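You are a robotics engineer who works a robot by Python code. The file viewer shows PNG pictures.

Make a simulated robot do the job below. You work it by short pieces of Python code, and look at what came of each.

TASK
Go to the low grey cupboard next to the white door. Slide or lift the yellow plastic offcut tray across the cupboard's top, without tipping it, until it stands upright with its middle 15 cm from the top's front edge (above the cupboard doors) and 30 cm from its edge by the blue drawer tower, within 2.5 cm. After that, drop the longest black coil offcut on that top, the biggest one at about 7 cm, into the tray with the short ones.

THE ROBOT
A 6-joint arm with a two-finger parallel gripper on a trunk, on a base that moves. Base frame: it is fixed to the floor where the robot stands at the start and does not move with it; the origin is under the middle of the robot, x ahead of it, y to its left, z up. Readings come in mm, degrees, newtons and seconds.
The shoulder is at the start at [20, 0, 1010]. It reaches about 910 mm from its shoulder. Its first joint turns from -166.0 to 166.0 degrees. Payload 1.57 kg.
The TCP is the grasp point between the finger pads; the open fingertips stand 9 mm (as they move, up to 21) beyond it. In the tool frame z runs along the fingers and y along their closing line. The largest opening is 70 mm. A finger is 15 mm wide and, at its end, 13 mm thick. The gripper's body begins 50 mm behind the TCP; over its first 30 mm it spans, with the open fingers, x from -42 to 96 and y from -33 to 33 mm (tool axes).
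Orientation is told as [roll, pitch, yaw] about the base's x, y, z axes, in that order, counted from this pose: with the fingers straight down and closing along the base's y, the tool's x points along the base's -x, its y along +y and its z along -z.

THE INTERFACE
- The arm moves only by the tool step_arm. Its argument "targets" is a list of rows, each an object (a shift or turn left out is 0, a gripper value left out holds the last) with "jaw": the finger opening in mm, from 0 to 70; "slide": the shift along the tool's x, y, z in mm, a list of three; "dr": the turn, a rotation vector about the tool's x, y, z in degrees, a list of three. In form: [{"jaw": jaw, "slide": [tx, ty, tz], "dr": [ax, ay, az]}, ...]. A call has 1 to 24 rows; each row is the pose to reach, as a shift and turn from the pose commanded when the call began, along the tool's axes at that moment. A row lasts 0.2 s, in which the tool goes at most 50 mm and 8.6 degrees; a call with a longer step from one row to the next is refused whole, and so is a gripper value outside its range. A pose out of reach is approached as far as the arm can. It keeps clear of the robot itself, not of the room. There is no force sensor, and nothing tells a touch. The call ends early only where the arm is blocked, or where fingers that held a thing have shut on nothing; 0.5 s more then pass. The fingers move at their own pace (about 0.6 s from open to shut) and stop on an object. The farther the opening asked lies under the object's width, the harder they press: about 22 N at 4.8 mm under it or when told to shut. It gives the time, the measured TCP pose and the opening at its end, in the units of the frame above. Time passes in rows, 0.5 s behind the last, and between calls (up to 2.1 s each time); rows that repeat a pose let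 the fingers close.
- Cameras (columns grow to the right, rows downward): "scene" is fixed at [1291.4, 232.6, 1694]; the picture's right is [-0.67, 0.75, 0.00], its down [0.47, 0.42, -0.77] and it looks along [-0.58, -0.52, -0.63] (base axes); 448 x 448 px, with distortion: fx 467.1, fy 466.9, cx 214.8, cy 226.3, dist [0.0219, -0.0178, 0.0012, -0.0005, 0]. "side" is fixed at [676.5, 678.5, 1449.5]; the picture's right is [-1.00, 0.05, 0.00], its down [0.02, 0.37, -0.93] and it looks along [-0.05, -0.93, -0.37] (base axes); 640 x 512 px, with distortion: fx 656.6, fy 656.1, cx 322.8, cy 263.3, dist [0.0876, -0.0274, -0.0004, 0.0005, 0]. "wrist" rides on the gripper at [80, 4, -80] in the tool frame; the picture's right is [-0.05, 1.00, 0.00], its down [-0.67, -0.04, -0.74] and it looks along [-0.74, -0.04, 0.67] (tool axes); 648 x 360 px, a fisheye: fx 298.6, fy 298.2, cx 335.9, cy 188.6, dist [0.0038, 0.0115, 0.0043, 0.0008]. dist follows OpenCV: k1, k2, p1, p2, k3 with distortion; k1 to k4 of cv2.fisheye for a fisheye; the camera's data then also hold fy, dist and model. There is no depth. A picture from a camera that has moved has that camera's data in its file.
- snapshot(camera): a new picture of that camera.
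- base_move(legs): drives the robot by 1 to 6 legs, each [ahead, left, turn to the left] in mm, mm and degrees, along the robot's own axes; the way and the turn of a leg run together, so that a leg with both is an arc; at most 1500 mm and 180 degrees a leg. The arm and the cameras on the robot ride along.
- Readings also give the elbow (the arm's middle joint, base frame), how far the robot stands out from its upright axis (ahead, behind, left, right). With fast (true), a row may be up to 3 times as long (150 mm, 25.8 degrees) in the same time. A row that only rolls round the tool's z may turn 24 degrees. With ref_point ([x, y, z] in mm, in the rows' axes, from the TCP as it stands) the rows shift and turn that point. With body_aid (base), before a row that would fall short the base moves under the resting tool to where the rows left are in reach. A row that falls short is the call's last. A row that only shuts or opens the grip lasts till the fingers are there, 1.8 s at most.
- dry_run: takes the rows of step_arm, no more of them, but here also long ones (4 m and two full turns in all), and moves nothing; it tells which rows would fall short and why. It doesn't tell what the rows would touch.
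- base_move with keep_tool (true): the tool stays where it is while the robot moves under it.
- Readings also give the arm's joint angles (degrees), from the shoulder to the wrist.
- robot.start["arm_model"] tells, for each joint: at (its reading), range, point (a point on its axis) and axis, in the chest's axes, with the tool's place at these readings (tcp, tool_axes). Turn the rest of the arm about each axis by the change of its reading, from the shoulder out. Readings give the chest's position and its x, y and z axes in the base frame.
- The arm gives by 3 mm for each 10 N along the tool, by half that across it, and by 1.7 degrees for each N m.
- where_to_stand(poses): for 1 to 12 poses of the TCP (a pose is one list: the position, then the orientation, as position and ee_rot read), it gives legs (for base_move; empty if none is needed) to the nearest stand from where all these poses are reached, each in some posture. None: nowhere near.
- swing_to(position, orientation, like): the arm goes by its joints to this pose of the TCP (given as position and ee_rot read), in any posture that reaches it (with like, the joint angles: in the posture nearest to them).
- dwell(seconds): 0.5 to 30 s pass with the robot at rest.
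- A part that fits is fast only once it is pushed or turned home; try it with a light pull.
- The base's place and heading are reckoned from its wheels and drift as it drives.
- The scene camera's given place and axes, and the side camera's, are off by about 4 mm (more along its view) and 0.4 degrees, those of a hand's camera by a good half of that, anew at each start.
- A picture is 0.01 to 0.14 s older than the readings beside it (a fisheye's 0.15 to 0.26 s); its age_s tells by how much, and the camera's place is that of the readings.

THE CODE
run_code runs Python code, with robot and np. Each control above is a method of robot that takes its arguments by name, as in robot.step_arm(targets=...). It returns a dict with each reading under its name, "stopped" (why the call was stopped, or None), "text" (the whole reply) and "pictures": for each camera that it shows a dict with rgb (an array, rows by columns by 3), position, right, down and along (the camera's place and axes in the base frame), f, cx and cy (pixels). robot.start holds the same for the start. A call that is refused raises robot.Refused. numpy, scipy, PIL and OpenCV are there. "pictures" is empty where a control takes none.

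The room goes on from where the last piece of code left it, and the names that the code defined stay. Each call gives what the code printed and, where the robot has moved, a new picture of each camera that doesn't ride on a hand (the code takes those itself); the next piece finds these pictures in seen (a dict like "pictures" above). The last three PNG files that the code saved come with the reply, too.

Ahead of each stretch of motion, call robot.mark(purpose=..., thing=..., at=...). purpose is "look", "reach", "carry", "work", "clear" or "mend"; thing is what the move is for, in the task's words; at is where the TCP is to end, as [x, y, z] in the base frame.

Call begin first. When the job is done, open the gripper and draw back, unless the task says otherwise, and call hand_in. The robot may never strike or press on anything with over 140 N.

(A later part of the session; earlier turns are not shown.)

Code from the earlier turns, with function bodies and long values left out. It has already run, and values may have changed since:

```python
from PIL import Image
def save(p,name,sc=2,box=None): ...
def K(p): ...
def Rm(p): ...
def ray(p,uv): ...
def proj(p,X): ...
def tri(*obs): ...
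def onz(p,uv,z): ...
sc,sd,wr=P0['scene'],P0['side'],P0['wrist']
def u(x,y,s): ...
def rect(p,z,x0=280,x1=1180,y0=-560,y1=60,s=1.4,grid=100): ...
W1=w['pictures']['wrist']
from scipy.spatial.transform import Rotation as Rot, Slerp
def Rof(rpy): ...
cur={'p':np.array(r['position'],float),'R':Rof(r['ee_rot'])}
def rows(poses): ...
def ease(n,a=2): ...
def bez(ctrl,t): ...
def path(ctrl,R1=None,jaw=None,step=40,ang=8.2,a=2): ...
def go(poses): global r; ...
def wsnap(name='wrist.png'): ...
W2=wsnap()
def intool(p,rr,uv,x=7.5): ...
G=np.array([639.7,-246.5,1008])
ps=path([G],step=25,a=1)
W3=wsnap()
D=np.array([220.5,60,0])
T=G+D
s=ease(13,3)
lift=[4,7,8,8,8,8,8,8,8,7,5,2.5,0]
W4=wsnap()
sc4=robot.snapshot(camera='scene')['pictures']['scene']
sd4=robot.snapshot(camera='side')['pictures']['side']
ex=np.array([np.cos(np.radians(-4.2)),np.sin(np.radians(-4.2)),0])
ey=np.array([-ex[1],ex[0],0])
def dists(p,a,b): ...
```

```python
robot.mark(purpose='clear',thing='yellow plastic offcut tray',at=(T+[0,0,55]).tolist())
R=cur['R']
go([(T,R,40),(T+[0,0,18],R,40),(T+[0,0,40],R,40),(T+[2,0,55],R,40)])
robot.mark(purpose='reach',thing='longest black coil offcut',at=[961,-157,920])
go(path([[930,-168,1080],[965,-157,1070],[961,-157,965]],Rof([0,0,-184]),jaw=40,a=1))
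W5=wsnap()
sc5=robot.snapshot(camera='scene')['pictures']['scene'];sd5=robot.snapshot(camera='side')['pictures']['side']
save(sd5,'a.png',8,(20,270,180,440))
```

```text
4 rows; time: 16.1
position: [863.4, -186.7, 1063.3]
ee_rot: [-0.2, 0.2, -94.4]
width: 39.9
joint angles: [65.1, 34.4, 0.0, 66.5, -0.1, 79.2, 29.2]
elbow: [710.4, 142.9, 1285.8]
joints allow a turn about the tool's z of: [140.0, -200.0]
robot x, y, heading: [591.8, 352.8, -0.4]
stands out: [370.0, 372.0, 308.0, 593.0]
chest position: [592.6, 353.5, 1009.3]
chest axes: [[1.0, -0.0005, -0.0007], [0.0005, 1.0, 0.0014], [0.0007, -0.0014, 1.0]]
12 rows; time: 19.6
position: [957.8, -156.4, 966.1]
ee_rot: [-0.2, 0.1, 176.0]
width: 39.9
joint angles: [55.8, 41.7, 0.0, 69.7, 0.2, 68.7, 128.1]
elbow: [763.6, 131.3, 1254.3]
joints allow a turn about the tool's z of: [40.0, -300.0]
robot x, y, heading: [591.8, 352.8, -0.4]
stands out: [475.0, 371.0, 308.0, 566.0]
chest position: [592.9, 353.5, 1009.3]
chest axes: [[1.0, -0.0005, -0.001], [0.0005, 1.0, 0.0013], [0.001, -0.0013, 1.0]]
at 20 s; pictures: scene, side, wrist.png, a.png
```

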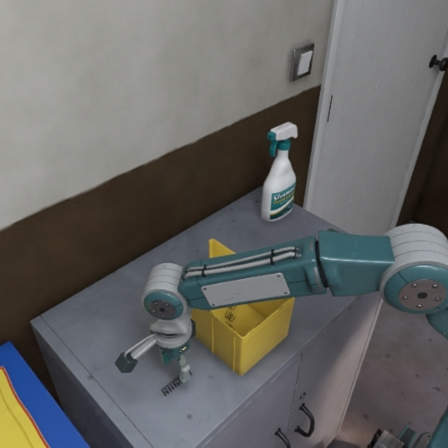

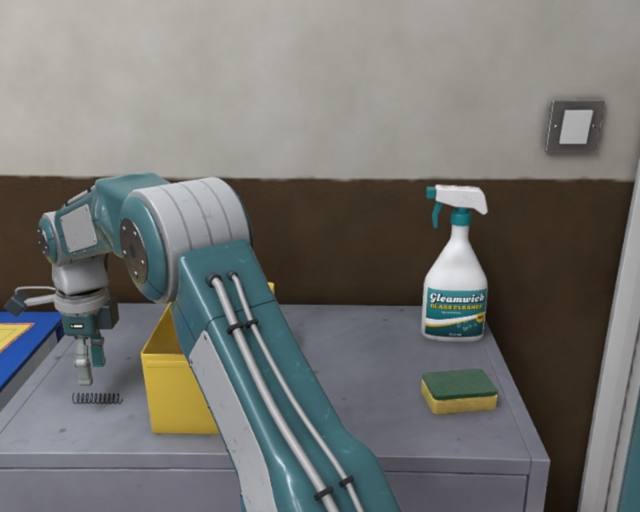

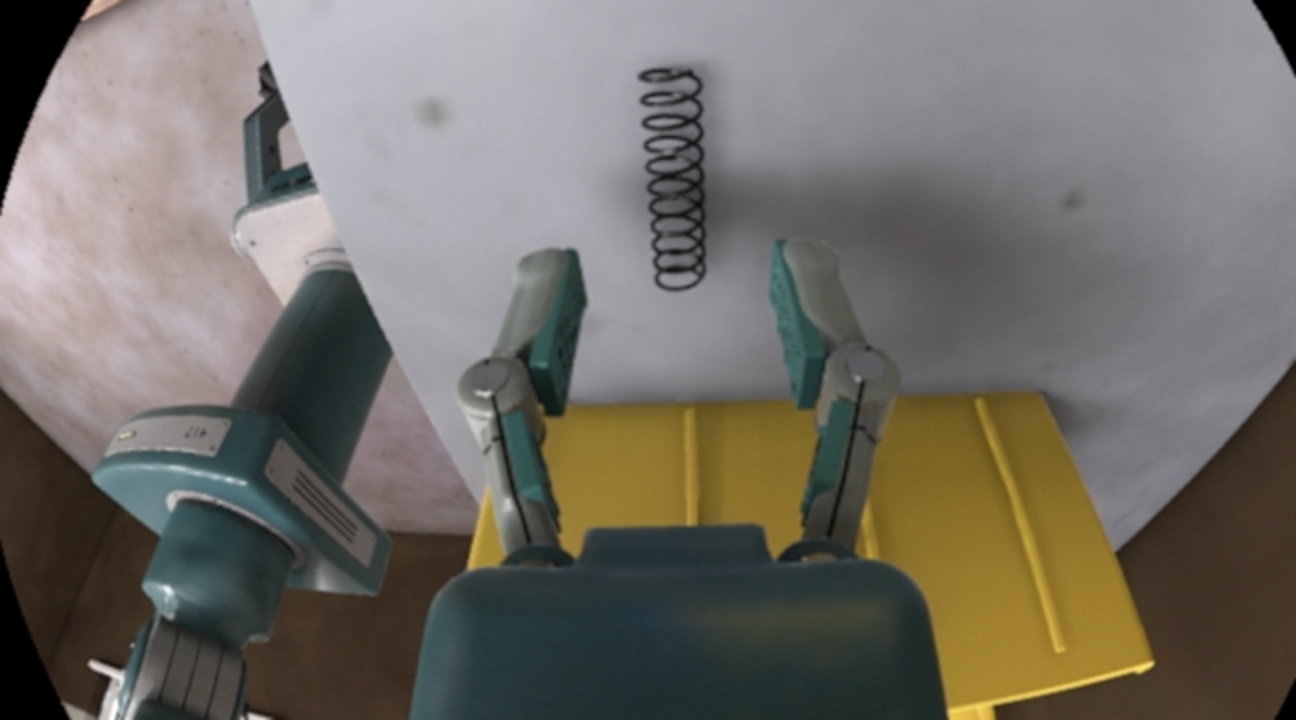

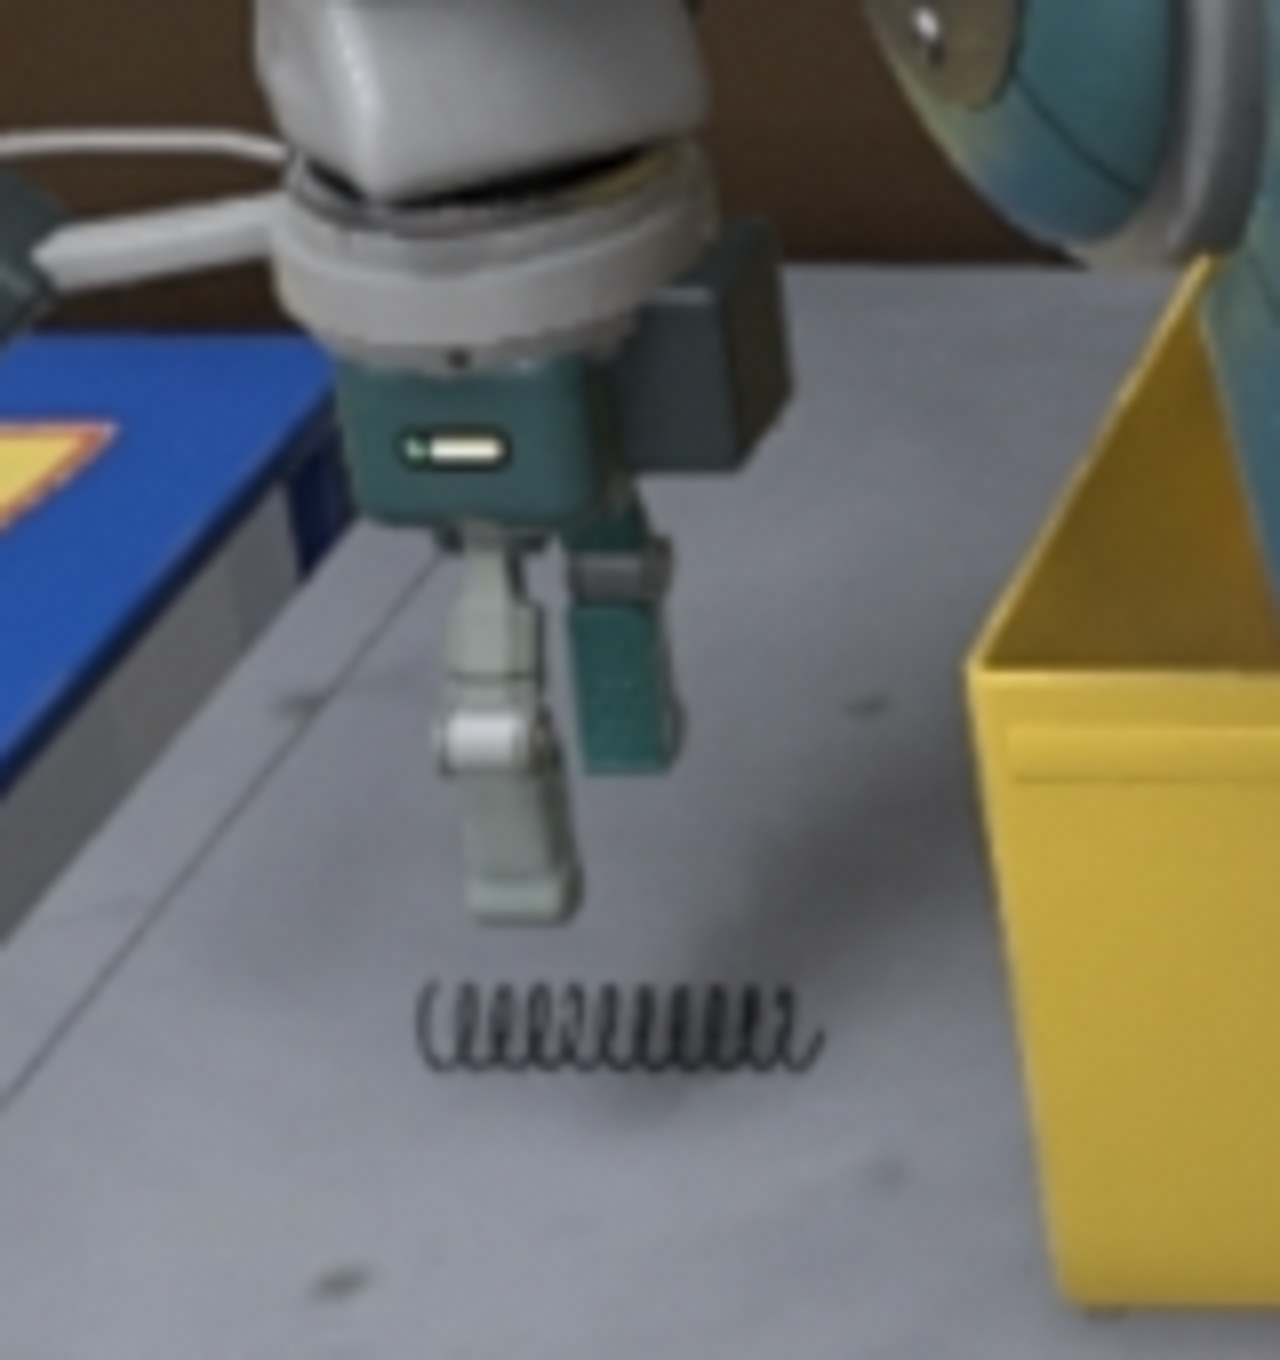

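```python
from scipy.optimize import least_squares
obs={'s1':[(W1,(580,215)),(W5,(431,111))],
's2':[(W1,(361,194)),(W2,(1213,130)),(W3,(1286,196)),(W4,(898,298)),(W5,(1072,200))],
's3':[(W2,(756,89)),(W3,(771,157))],
'fb':[(W1,(242,313)),(W2,(1202,367)),(W3,(1237,433)),(W4,(998,510))],
's4':[(W1,(313,116)),(W2,(1102,149)),(W3,(1167,220)),(W5,(1045,367))]}
names=list(obs); Ws=[W1,W2,W3,W4,W5]
def adj(p,x,k=None):
    q=dict(p);R=Rm(p);R2=Rot.from_rotvec(x[3:6],degrees=True).as_matrix()@R
    q['position']=p['position']+R.T@x[:3]+(0 if k is None else x[7+3*k:10+3*k]);q['right'],q['down'],q['along']=R2;return q
def res(x):
    out=[x[:3]/2.5,x[3:6]/.25,x[7:22]/1.0]
    for i,n in enumerate(names):
        X=[x[22+2*i],x[23+2*i],x[6]]
        for p,q in obs[n]:
            k=[j for j,w_ in enumerate(Ws) if w_ is p][0]
            out.append((proj(adj(p,x,k),X)[0]-u(*q,2))/.7)
    return np.concatenate(out)
x0=np.r_[np.zeros(6),896,np.zeros(15),np.concatenate([onz(obs[n][0][0],u(*obs[n][0][1],2),896)[:2] for n in names])]
f=least_squares(res,x0);print(f.x.round(1),f.cost, np.sqrt(np.linalg.inv(f.jac.T@f.jac)[6,6]))
A5=adj(W5,f.x)
for q in [(671,74),(681,279)]: print(onz(A5,u(*q,2),f.x[6]+8),onz(W5,u(*q,2),904))
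print('cam',W5['position'])
# side camera: far finger's tip edge, and coil
def c8(x,y,x0,y0): return (x0+(x+.5)/8-.5,y0+(y+.5)/8-.5)
o,d=ray(sd5,c8(620,1028,20,270)); C=o+d*(904-o[2])/d[2];print('coil by side',C)
o,d=ray(sd5,c8(627,772,20,270)); print('far tip by side',o+d*(C[1]-20-o[1])/d[1])
save(sc5,'a.png',12,(135,320,225,410))
```

```text
[-6.0000e-01  4.0000e-01  5.0000e-01  1.0000e-01 -1.0000e-01  1.0000e-01
  8.9790e+02 -0.0000e+00  5.0000e-01 -0.0000e+00  5.0000e-01  4.0000e-01
  6.0000e-01  2.0000e-01  3.0000e-01 -5.0000e-01 -1.2000e+00 -1.3000e+00
  5.0000e-01  5.0000e-01  1.0000e-01 -6.0000e-01  9.9000e+02 -9.4000e+01
  9.4520e+02 -2.8260e+02  6.7170e+02 -2.6770e+02  1.0647e+03 -5.0100e+02
  8.6360e+02 -3.0020e+02] 6.7907638784463416 2.6967398082223304
[ 990.5 -159.5  905.9] [ 990.6 -160.   904. ]
[ 926.7 -154.6  905.9] [ 926.  -154.9  904. ]
cam [1039.  -167.  1046.4]
coil by side [ 963.20054801 -161.90407924  904.        ]
far tip by side [ 962.35382706 -181.90407924  945.5449141 ]
at 20 s; pictures: a.png
```

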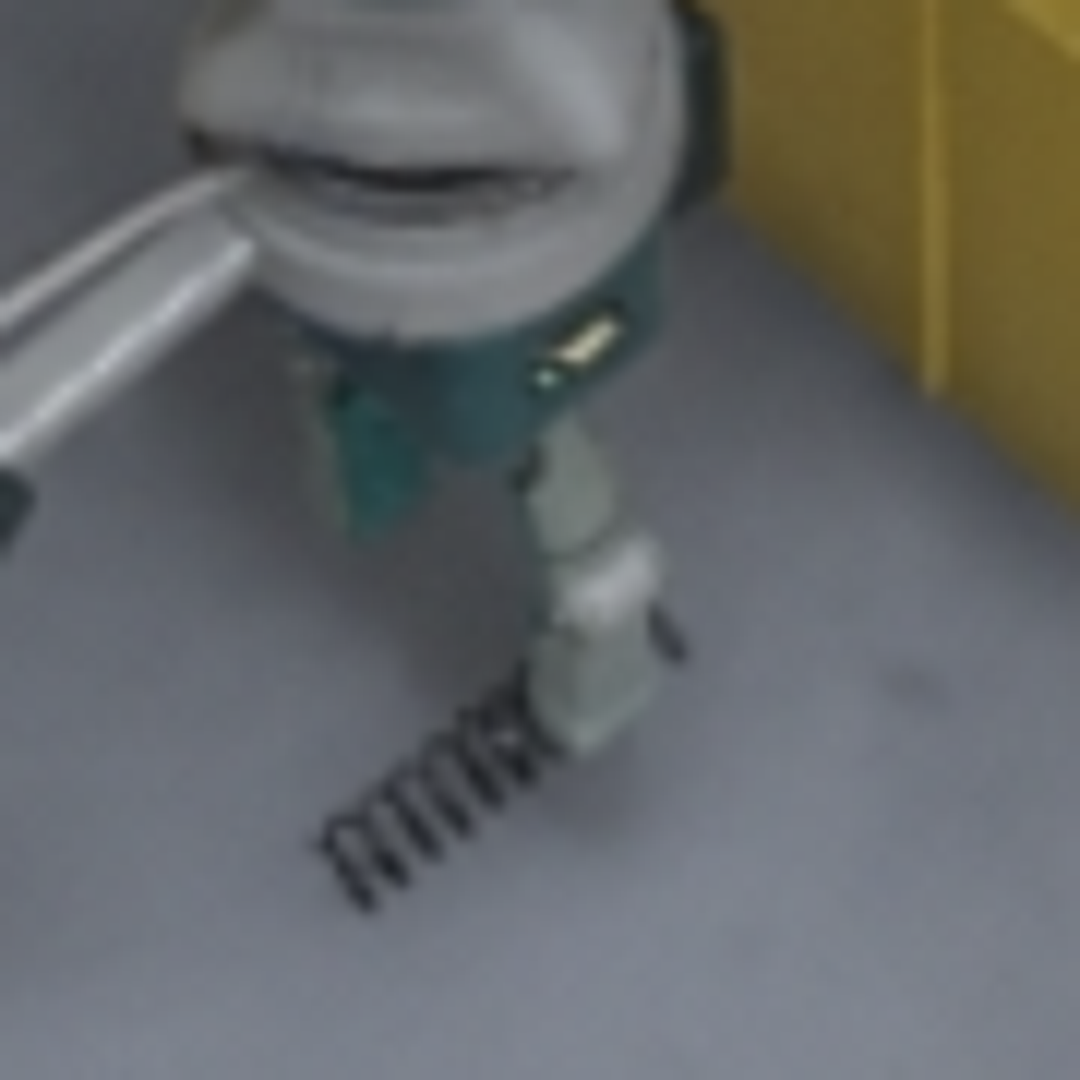

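```python
Gc=np.array([960,-157,921.])
robot.mark(purpose='reach',thing='longest black coil offcut',at=Gc.tolist())
ps=path([Gc],step=20,a=1); ps.append((Gc,ps[-1][1],0))
go(ps)
W6=wsnap()
save(robot.snapshot(camera='side')['pictures']['side'],'a.png',8,(20,290,180,440))
```

```text
5 rows; time: 21.5
position: [957.9, -157.4, 922.9]
ee_rot: [-0.3, 0.0, 176.0]
width: 16.3
joint angles: [55.9, 44.2, 0.0, 72.5, 0.2, 63.4, 128.0]
elbow: [769.3, 120.8, 1243.2]
joints allow a turn about the tool's z of: [40.0, -300.0]
robot x, y, heading: [591.9, 352.8, -0.4]
stands out: [474.0, 371.0, 308.0, 568.0]
chest position: [592.9, 353.5, 1009.3]
chest axes: [[1.0, -0.0005, -0.001], [0.0005, 1.0, 0.0013], [0.001, -0.0013, 1.0]]
at 22 s; pictures: scene, side, wrist.png, a.png
```

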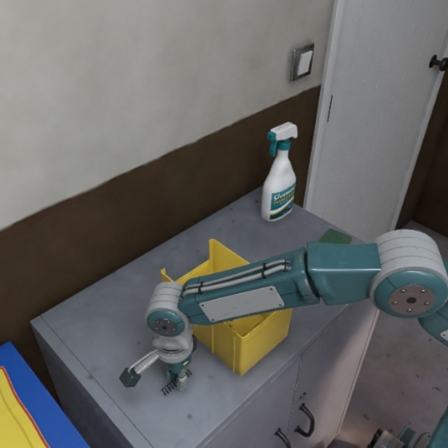

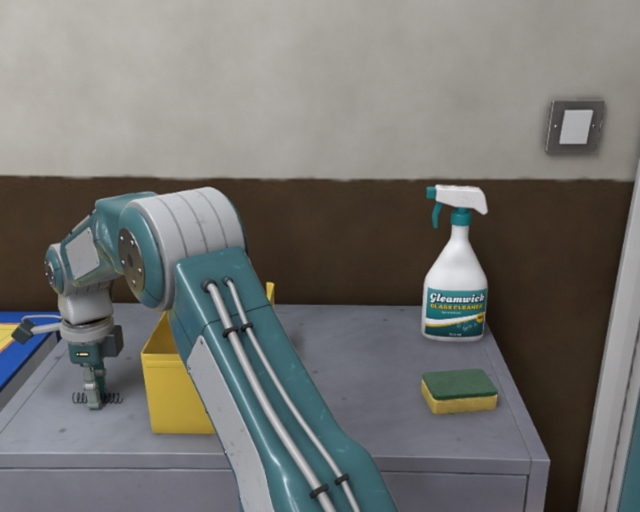

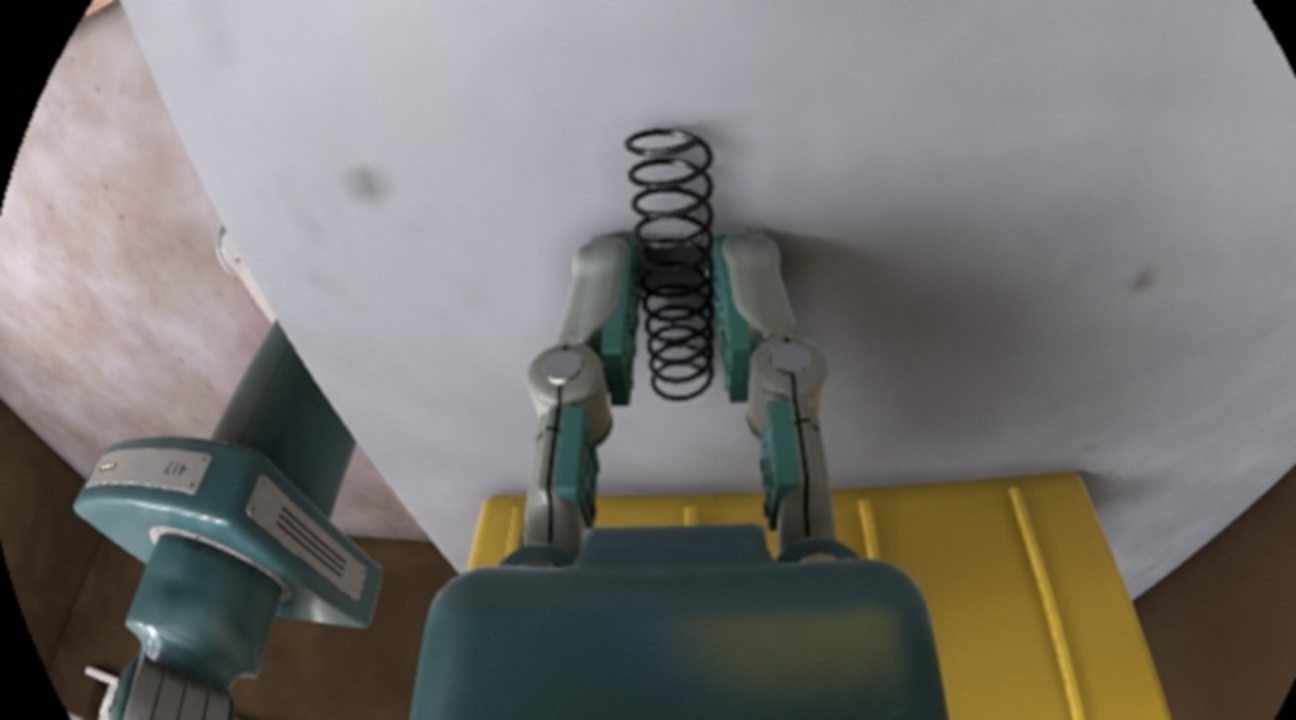

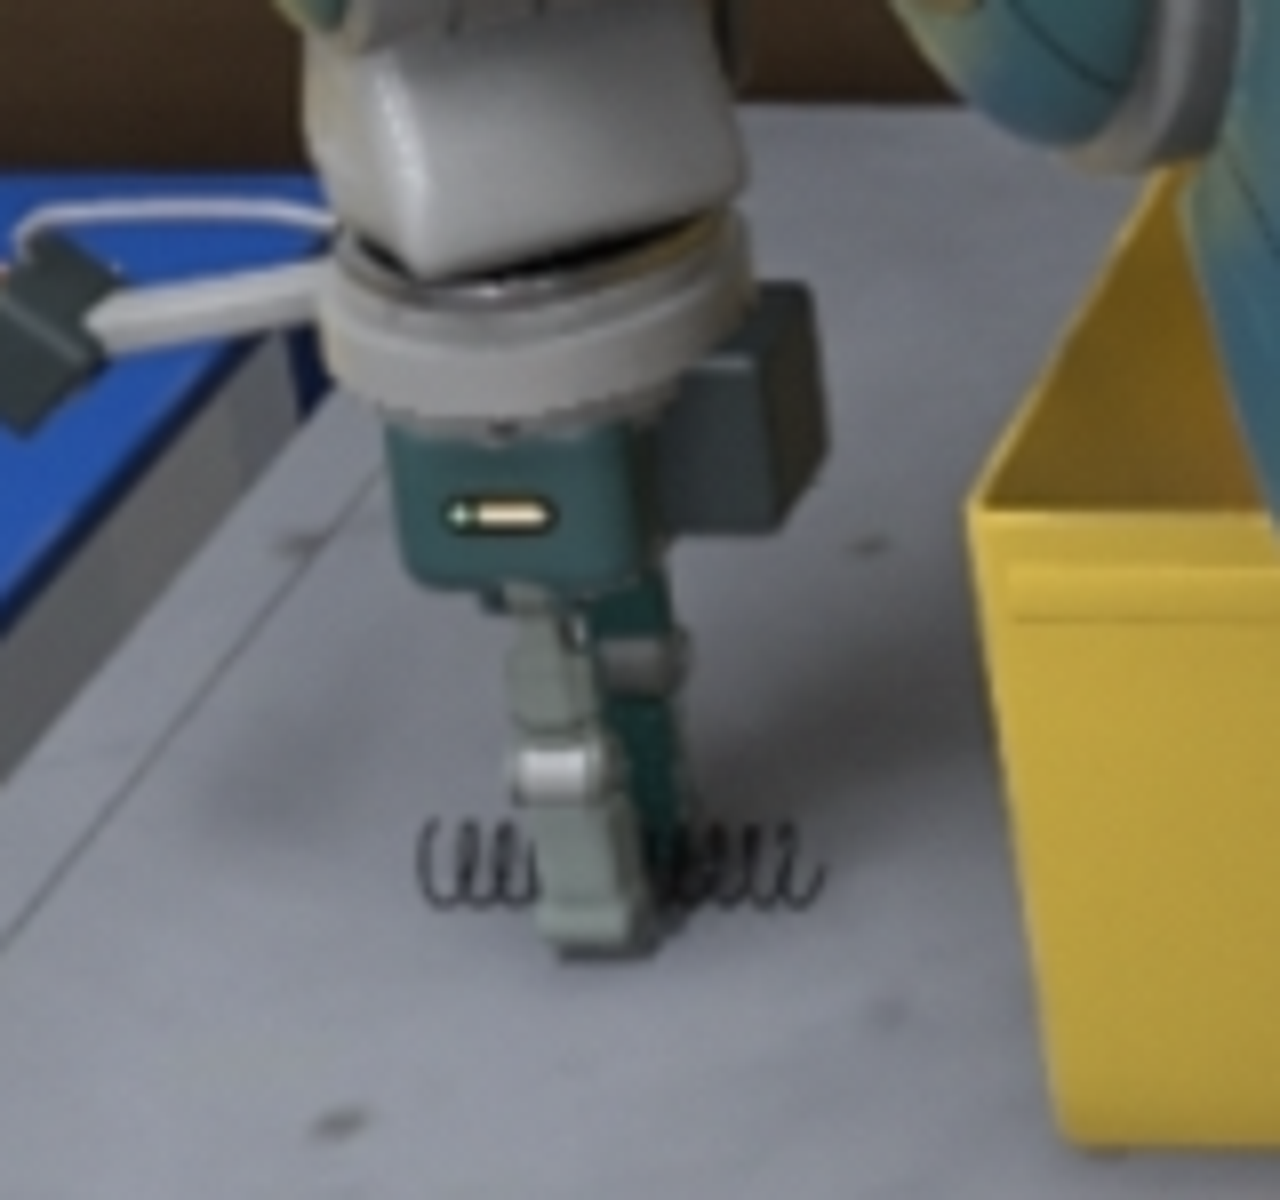

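```python
Dp=np.array([791,-130,975.])
robot.mark(purpose='carry',thing='longest black coil offcut',at=Dp.tolist())
R=cur['R']
pts=[[960,-157,935],[960,-157,965],[957,-157,1003],[946,-155,1040],[921,-151,1064],[884,-145,1073],[845,-139,1070],[813,-134,1054],[796,-131,1024],[791,-130,992],Dp]
go([(np.array(p,float),R,None) for p in pts])
W7=wsnap()
```

```text
11 rows; time: 24.1
position: [789.0, -129.7, 975.6]
ee_rot: [-0.3, 0.0, 176.0]
width: 16.3
joint angles: [69.9, 25.2, 0.0, 96.0, 0.2, 59.1, 113.9]
elbow: [675.8, 175.1, 1322.5]
joints allow a turn about the tool's z of: [50.0, -280.0]
robot x, y, heading: [591.8, 352.7, -0.4]
stands out: [370.0, 372.0, 308.0, 539.0]
chest position: [592.3, 353.7, 1009.3]
chest axes: [[1.0, -0.0005, -0.0005], [0.0005, 1.0, 0.0011], [0.0005, -0.0011, 1.0]]
at 24 s; pictures: scene, side, wrist.png
```

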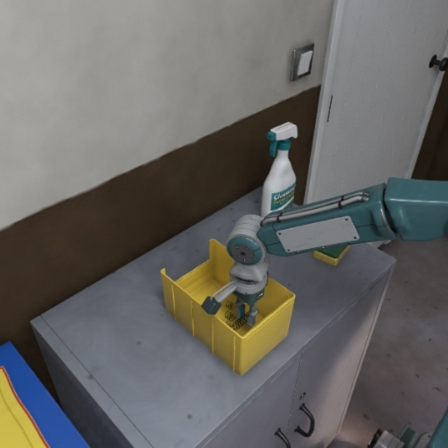

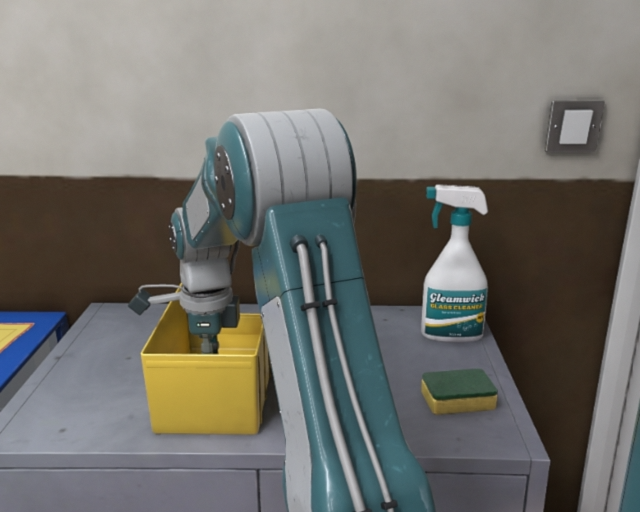

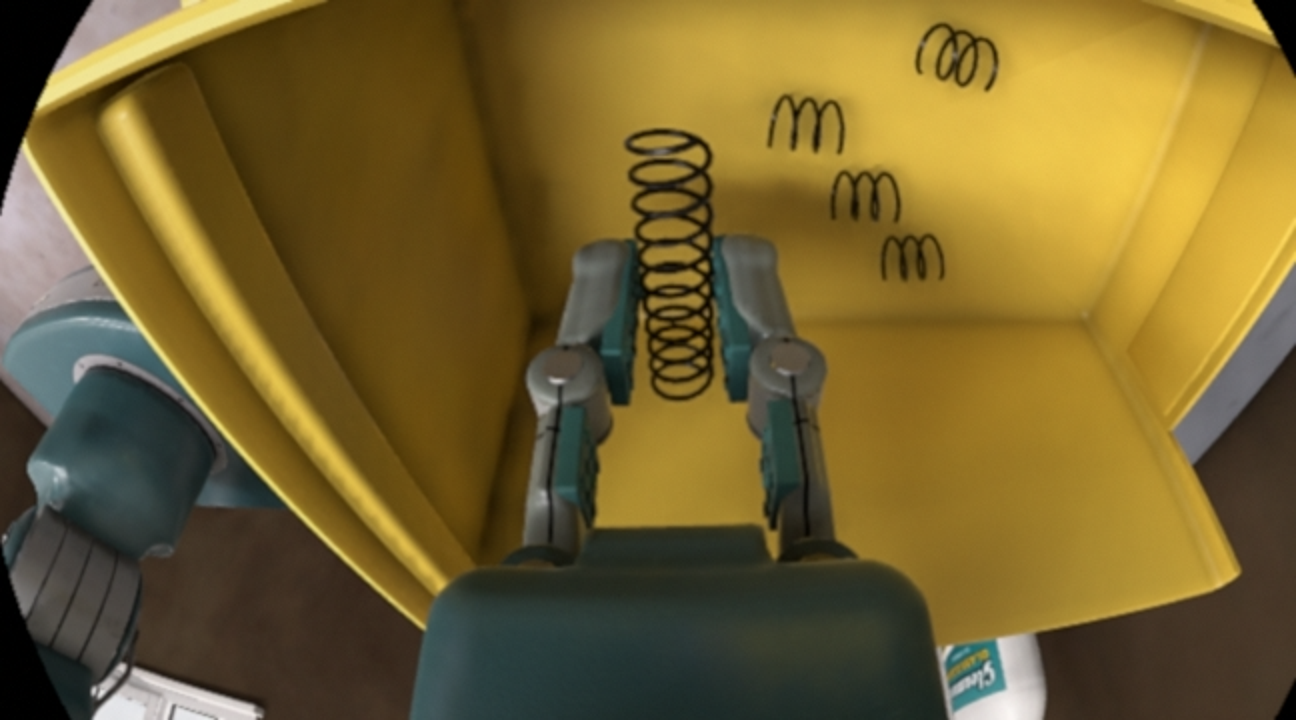

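```python
robot.mark(purpose='clear',thing='longest black coil offcut',at=[791,-95,1160])
go([(Dp,R,33),(Dp+[0,-1,18],R,33),(Dp+[0,-2,52],R,33),(Dp+[0,-1,92],R,33),(Dp+[0,8,132],R,70),(Dp+[0,23,166],R,70),(Dp+[0,35,185],R,70)])
W8=wsnap()
sc8=robot.snapshot(camera='scene')['pictures']['scene'];sd8=robot.snapshot(camera='side')['pictures']['side']
save(sc8,'a.png',3)
```

```text
7 rows; time: 26.7
position: [790.9, -97.4, 1160.9]
ee_rot: [-0.2, 0.0, 176.0]
width: 69.7
joint angles: [68.4, 13.8, 0.0, 82.0, 0.1, 84.3, 115.5]
elbow: [660.7, 238.0, 1353.2]
joints allow a turn about the tool's z of: [50.0, -280.0]
robot x, y, heading: [591.8, 352.7, -0.4]
stands out: [370.0, 371.0, 308.0, 503.0]
chest position: [592.3, 354.0, 1009.3]
chest axes: [[1.0, -0.0005, -0.0005], [0.0005, 1.0, 0.0008], [0.0005, -0.0008, 1.0]]
at 27 s; pictures: scene, side, wrist.png, a.png
```

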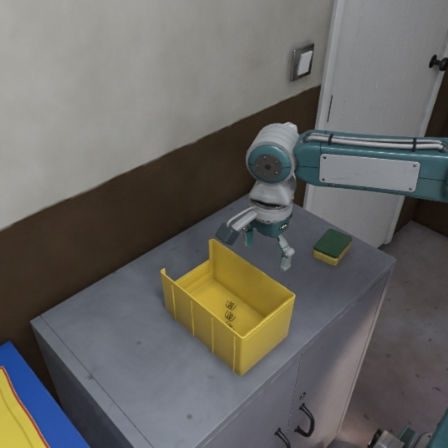

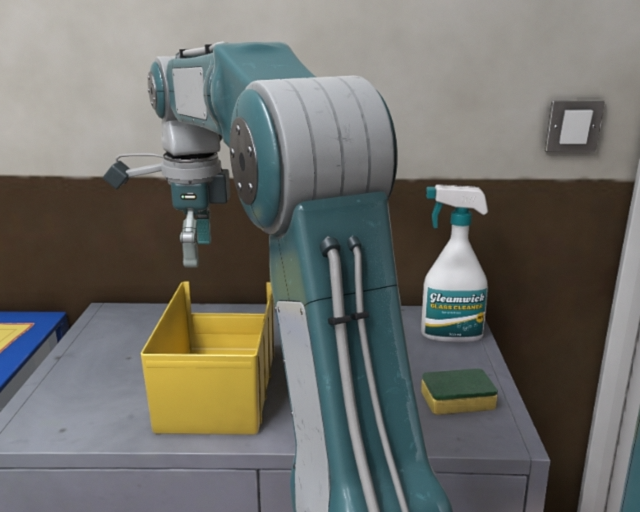

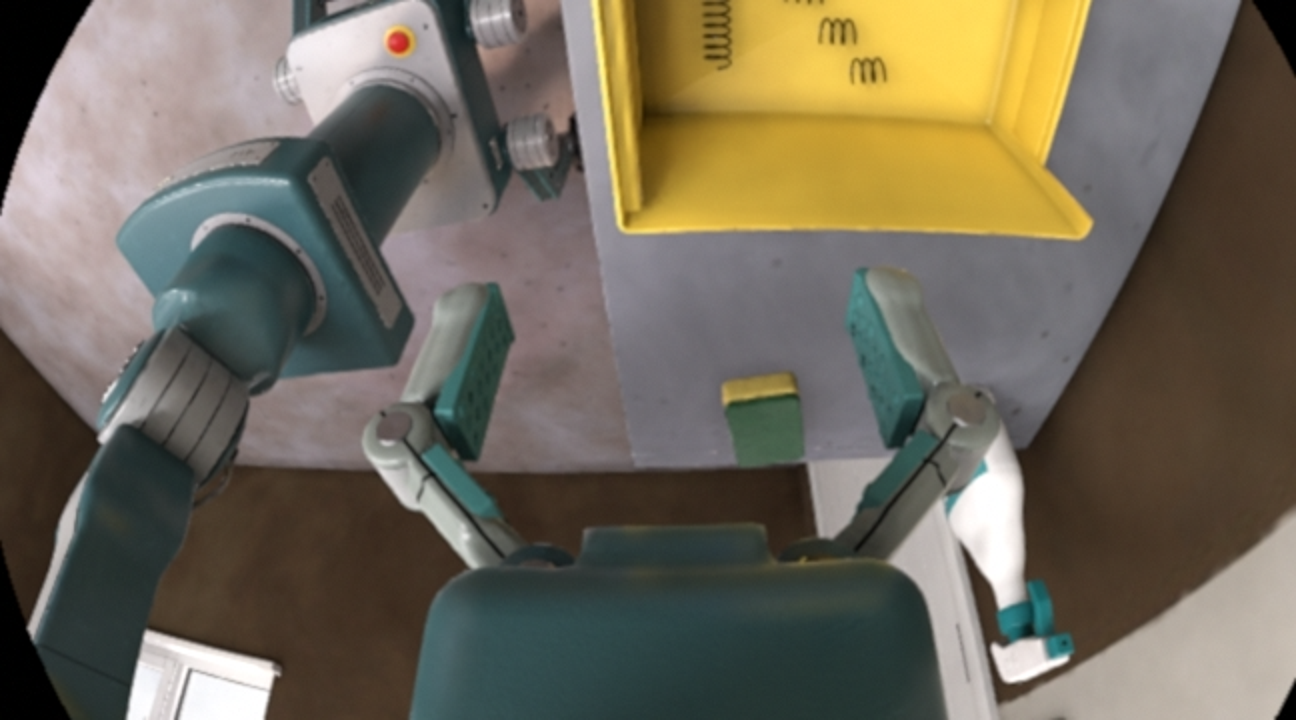

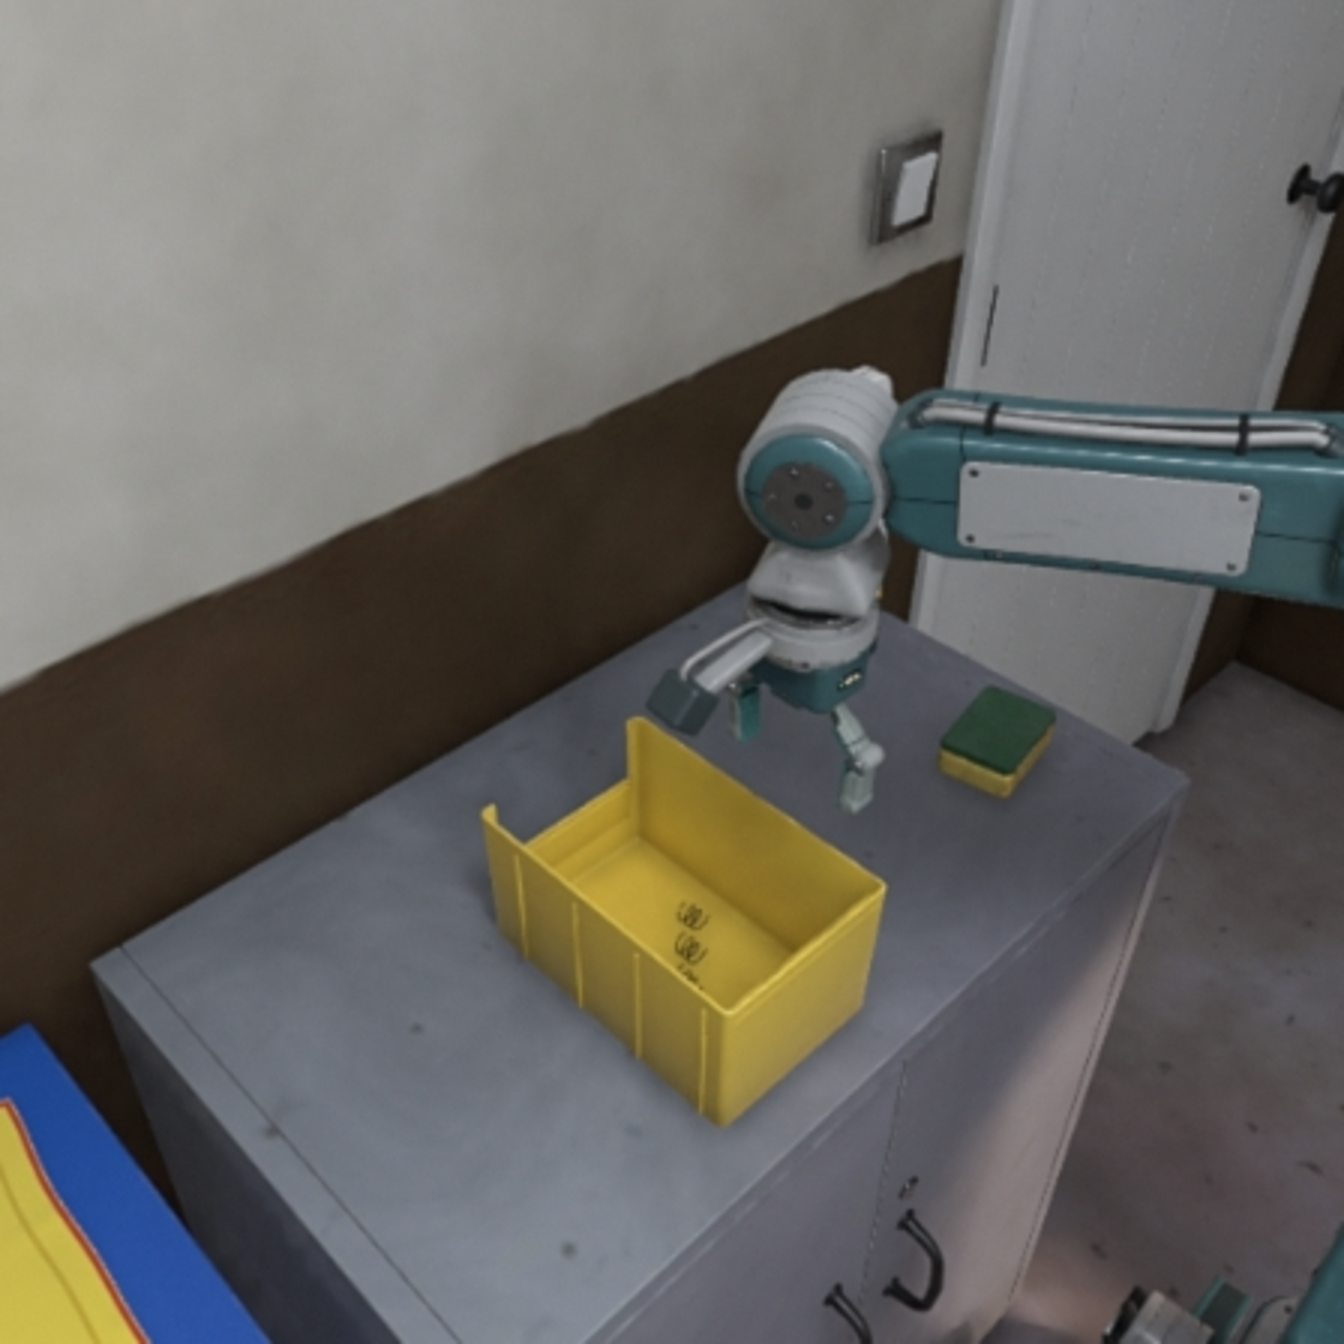

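```python
cs=[tri((sc8,u(727,1010,3)),(sd8,(142,352.5)))[0],tri((sc8,u(485,810,3)),(sd8,(183,282.5)))[0],tri((sc8,u(886,885,3)),(sd8,(257,355)))[0],tri((sc8,u(638,717,3)),(sd8,(272.5,283)))[0]]
c=np.mean(cs,0);print(np.array(cs),c)
print('from front',(np.array([355.4,.3,896])-c)@ey,'from tower edge',(np.array([1067.3,-503.3,896])-c)@ex)
W9=wsnap()
```

```text
[[ 873.2  -76.7 1021.7]
 [ 853.8 -305.1 1020.2]
 [ 726.   -64.  1019.5]
 [ 710.4 -293.6 1019.8]] [ 790.85 -184.85 1020.3 ]
from front 152.76120251888122 from tower edge 299.0302911039957
at 27 s; pictures: wrist.png
```

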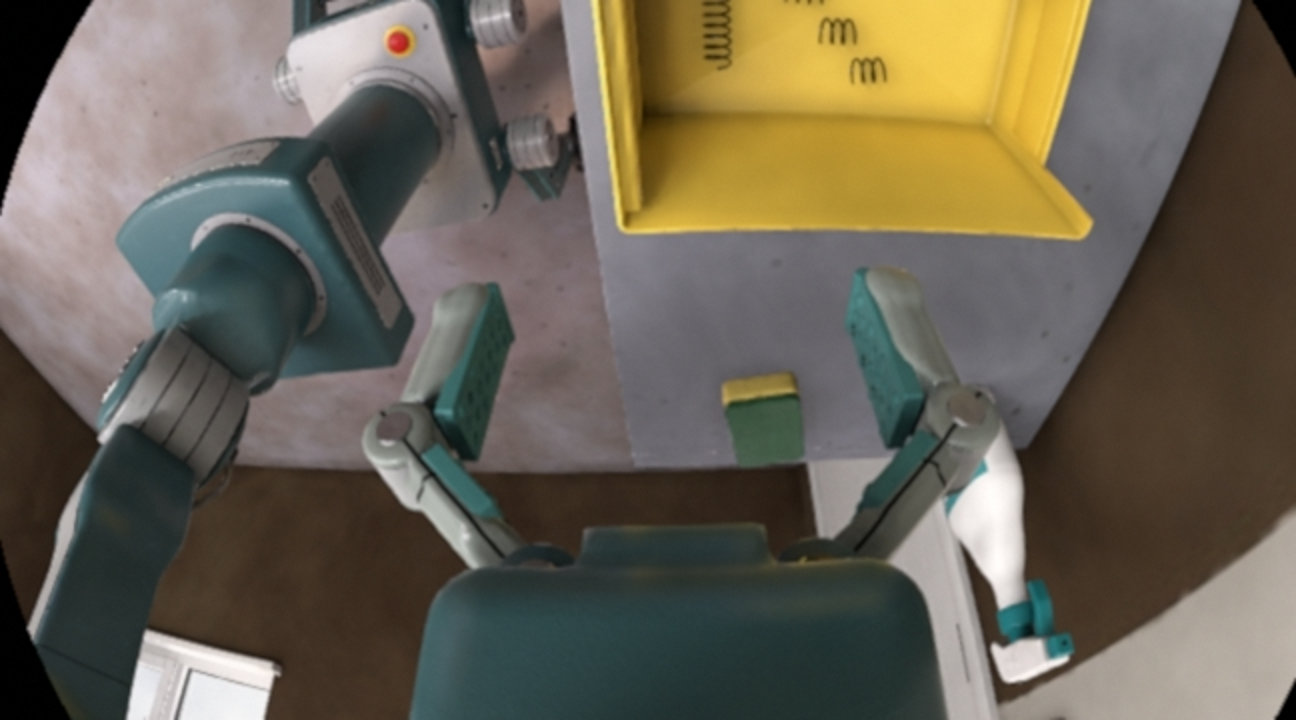

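Request:
hand_in()

```text
Handed in.
```

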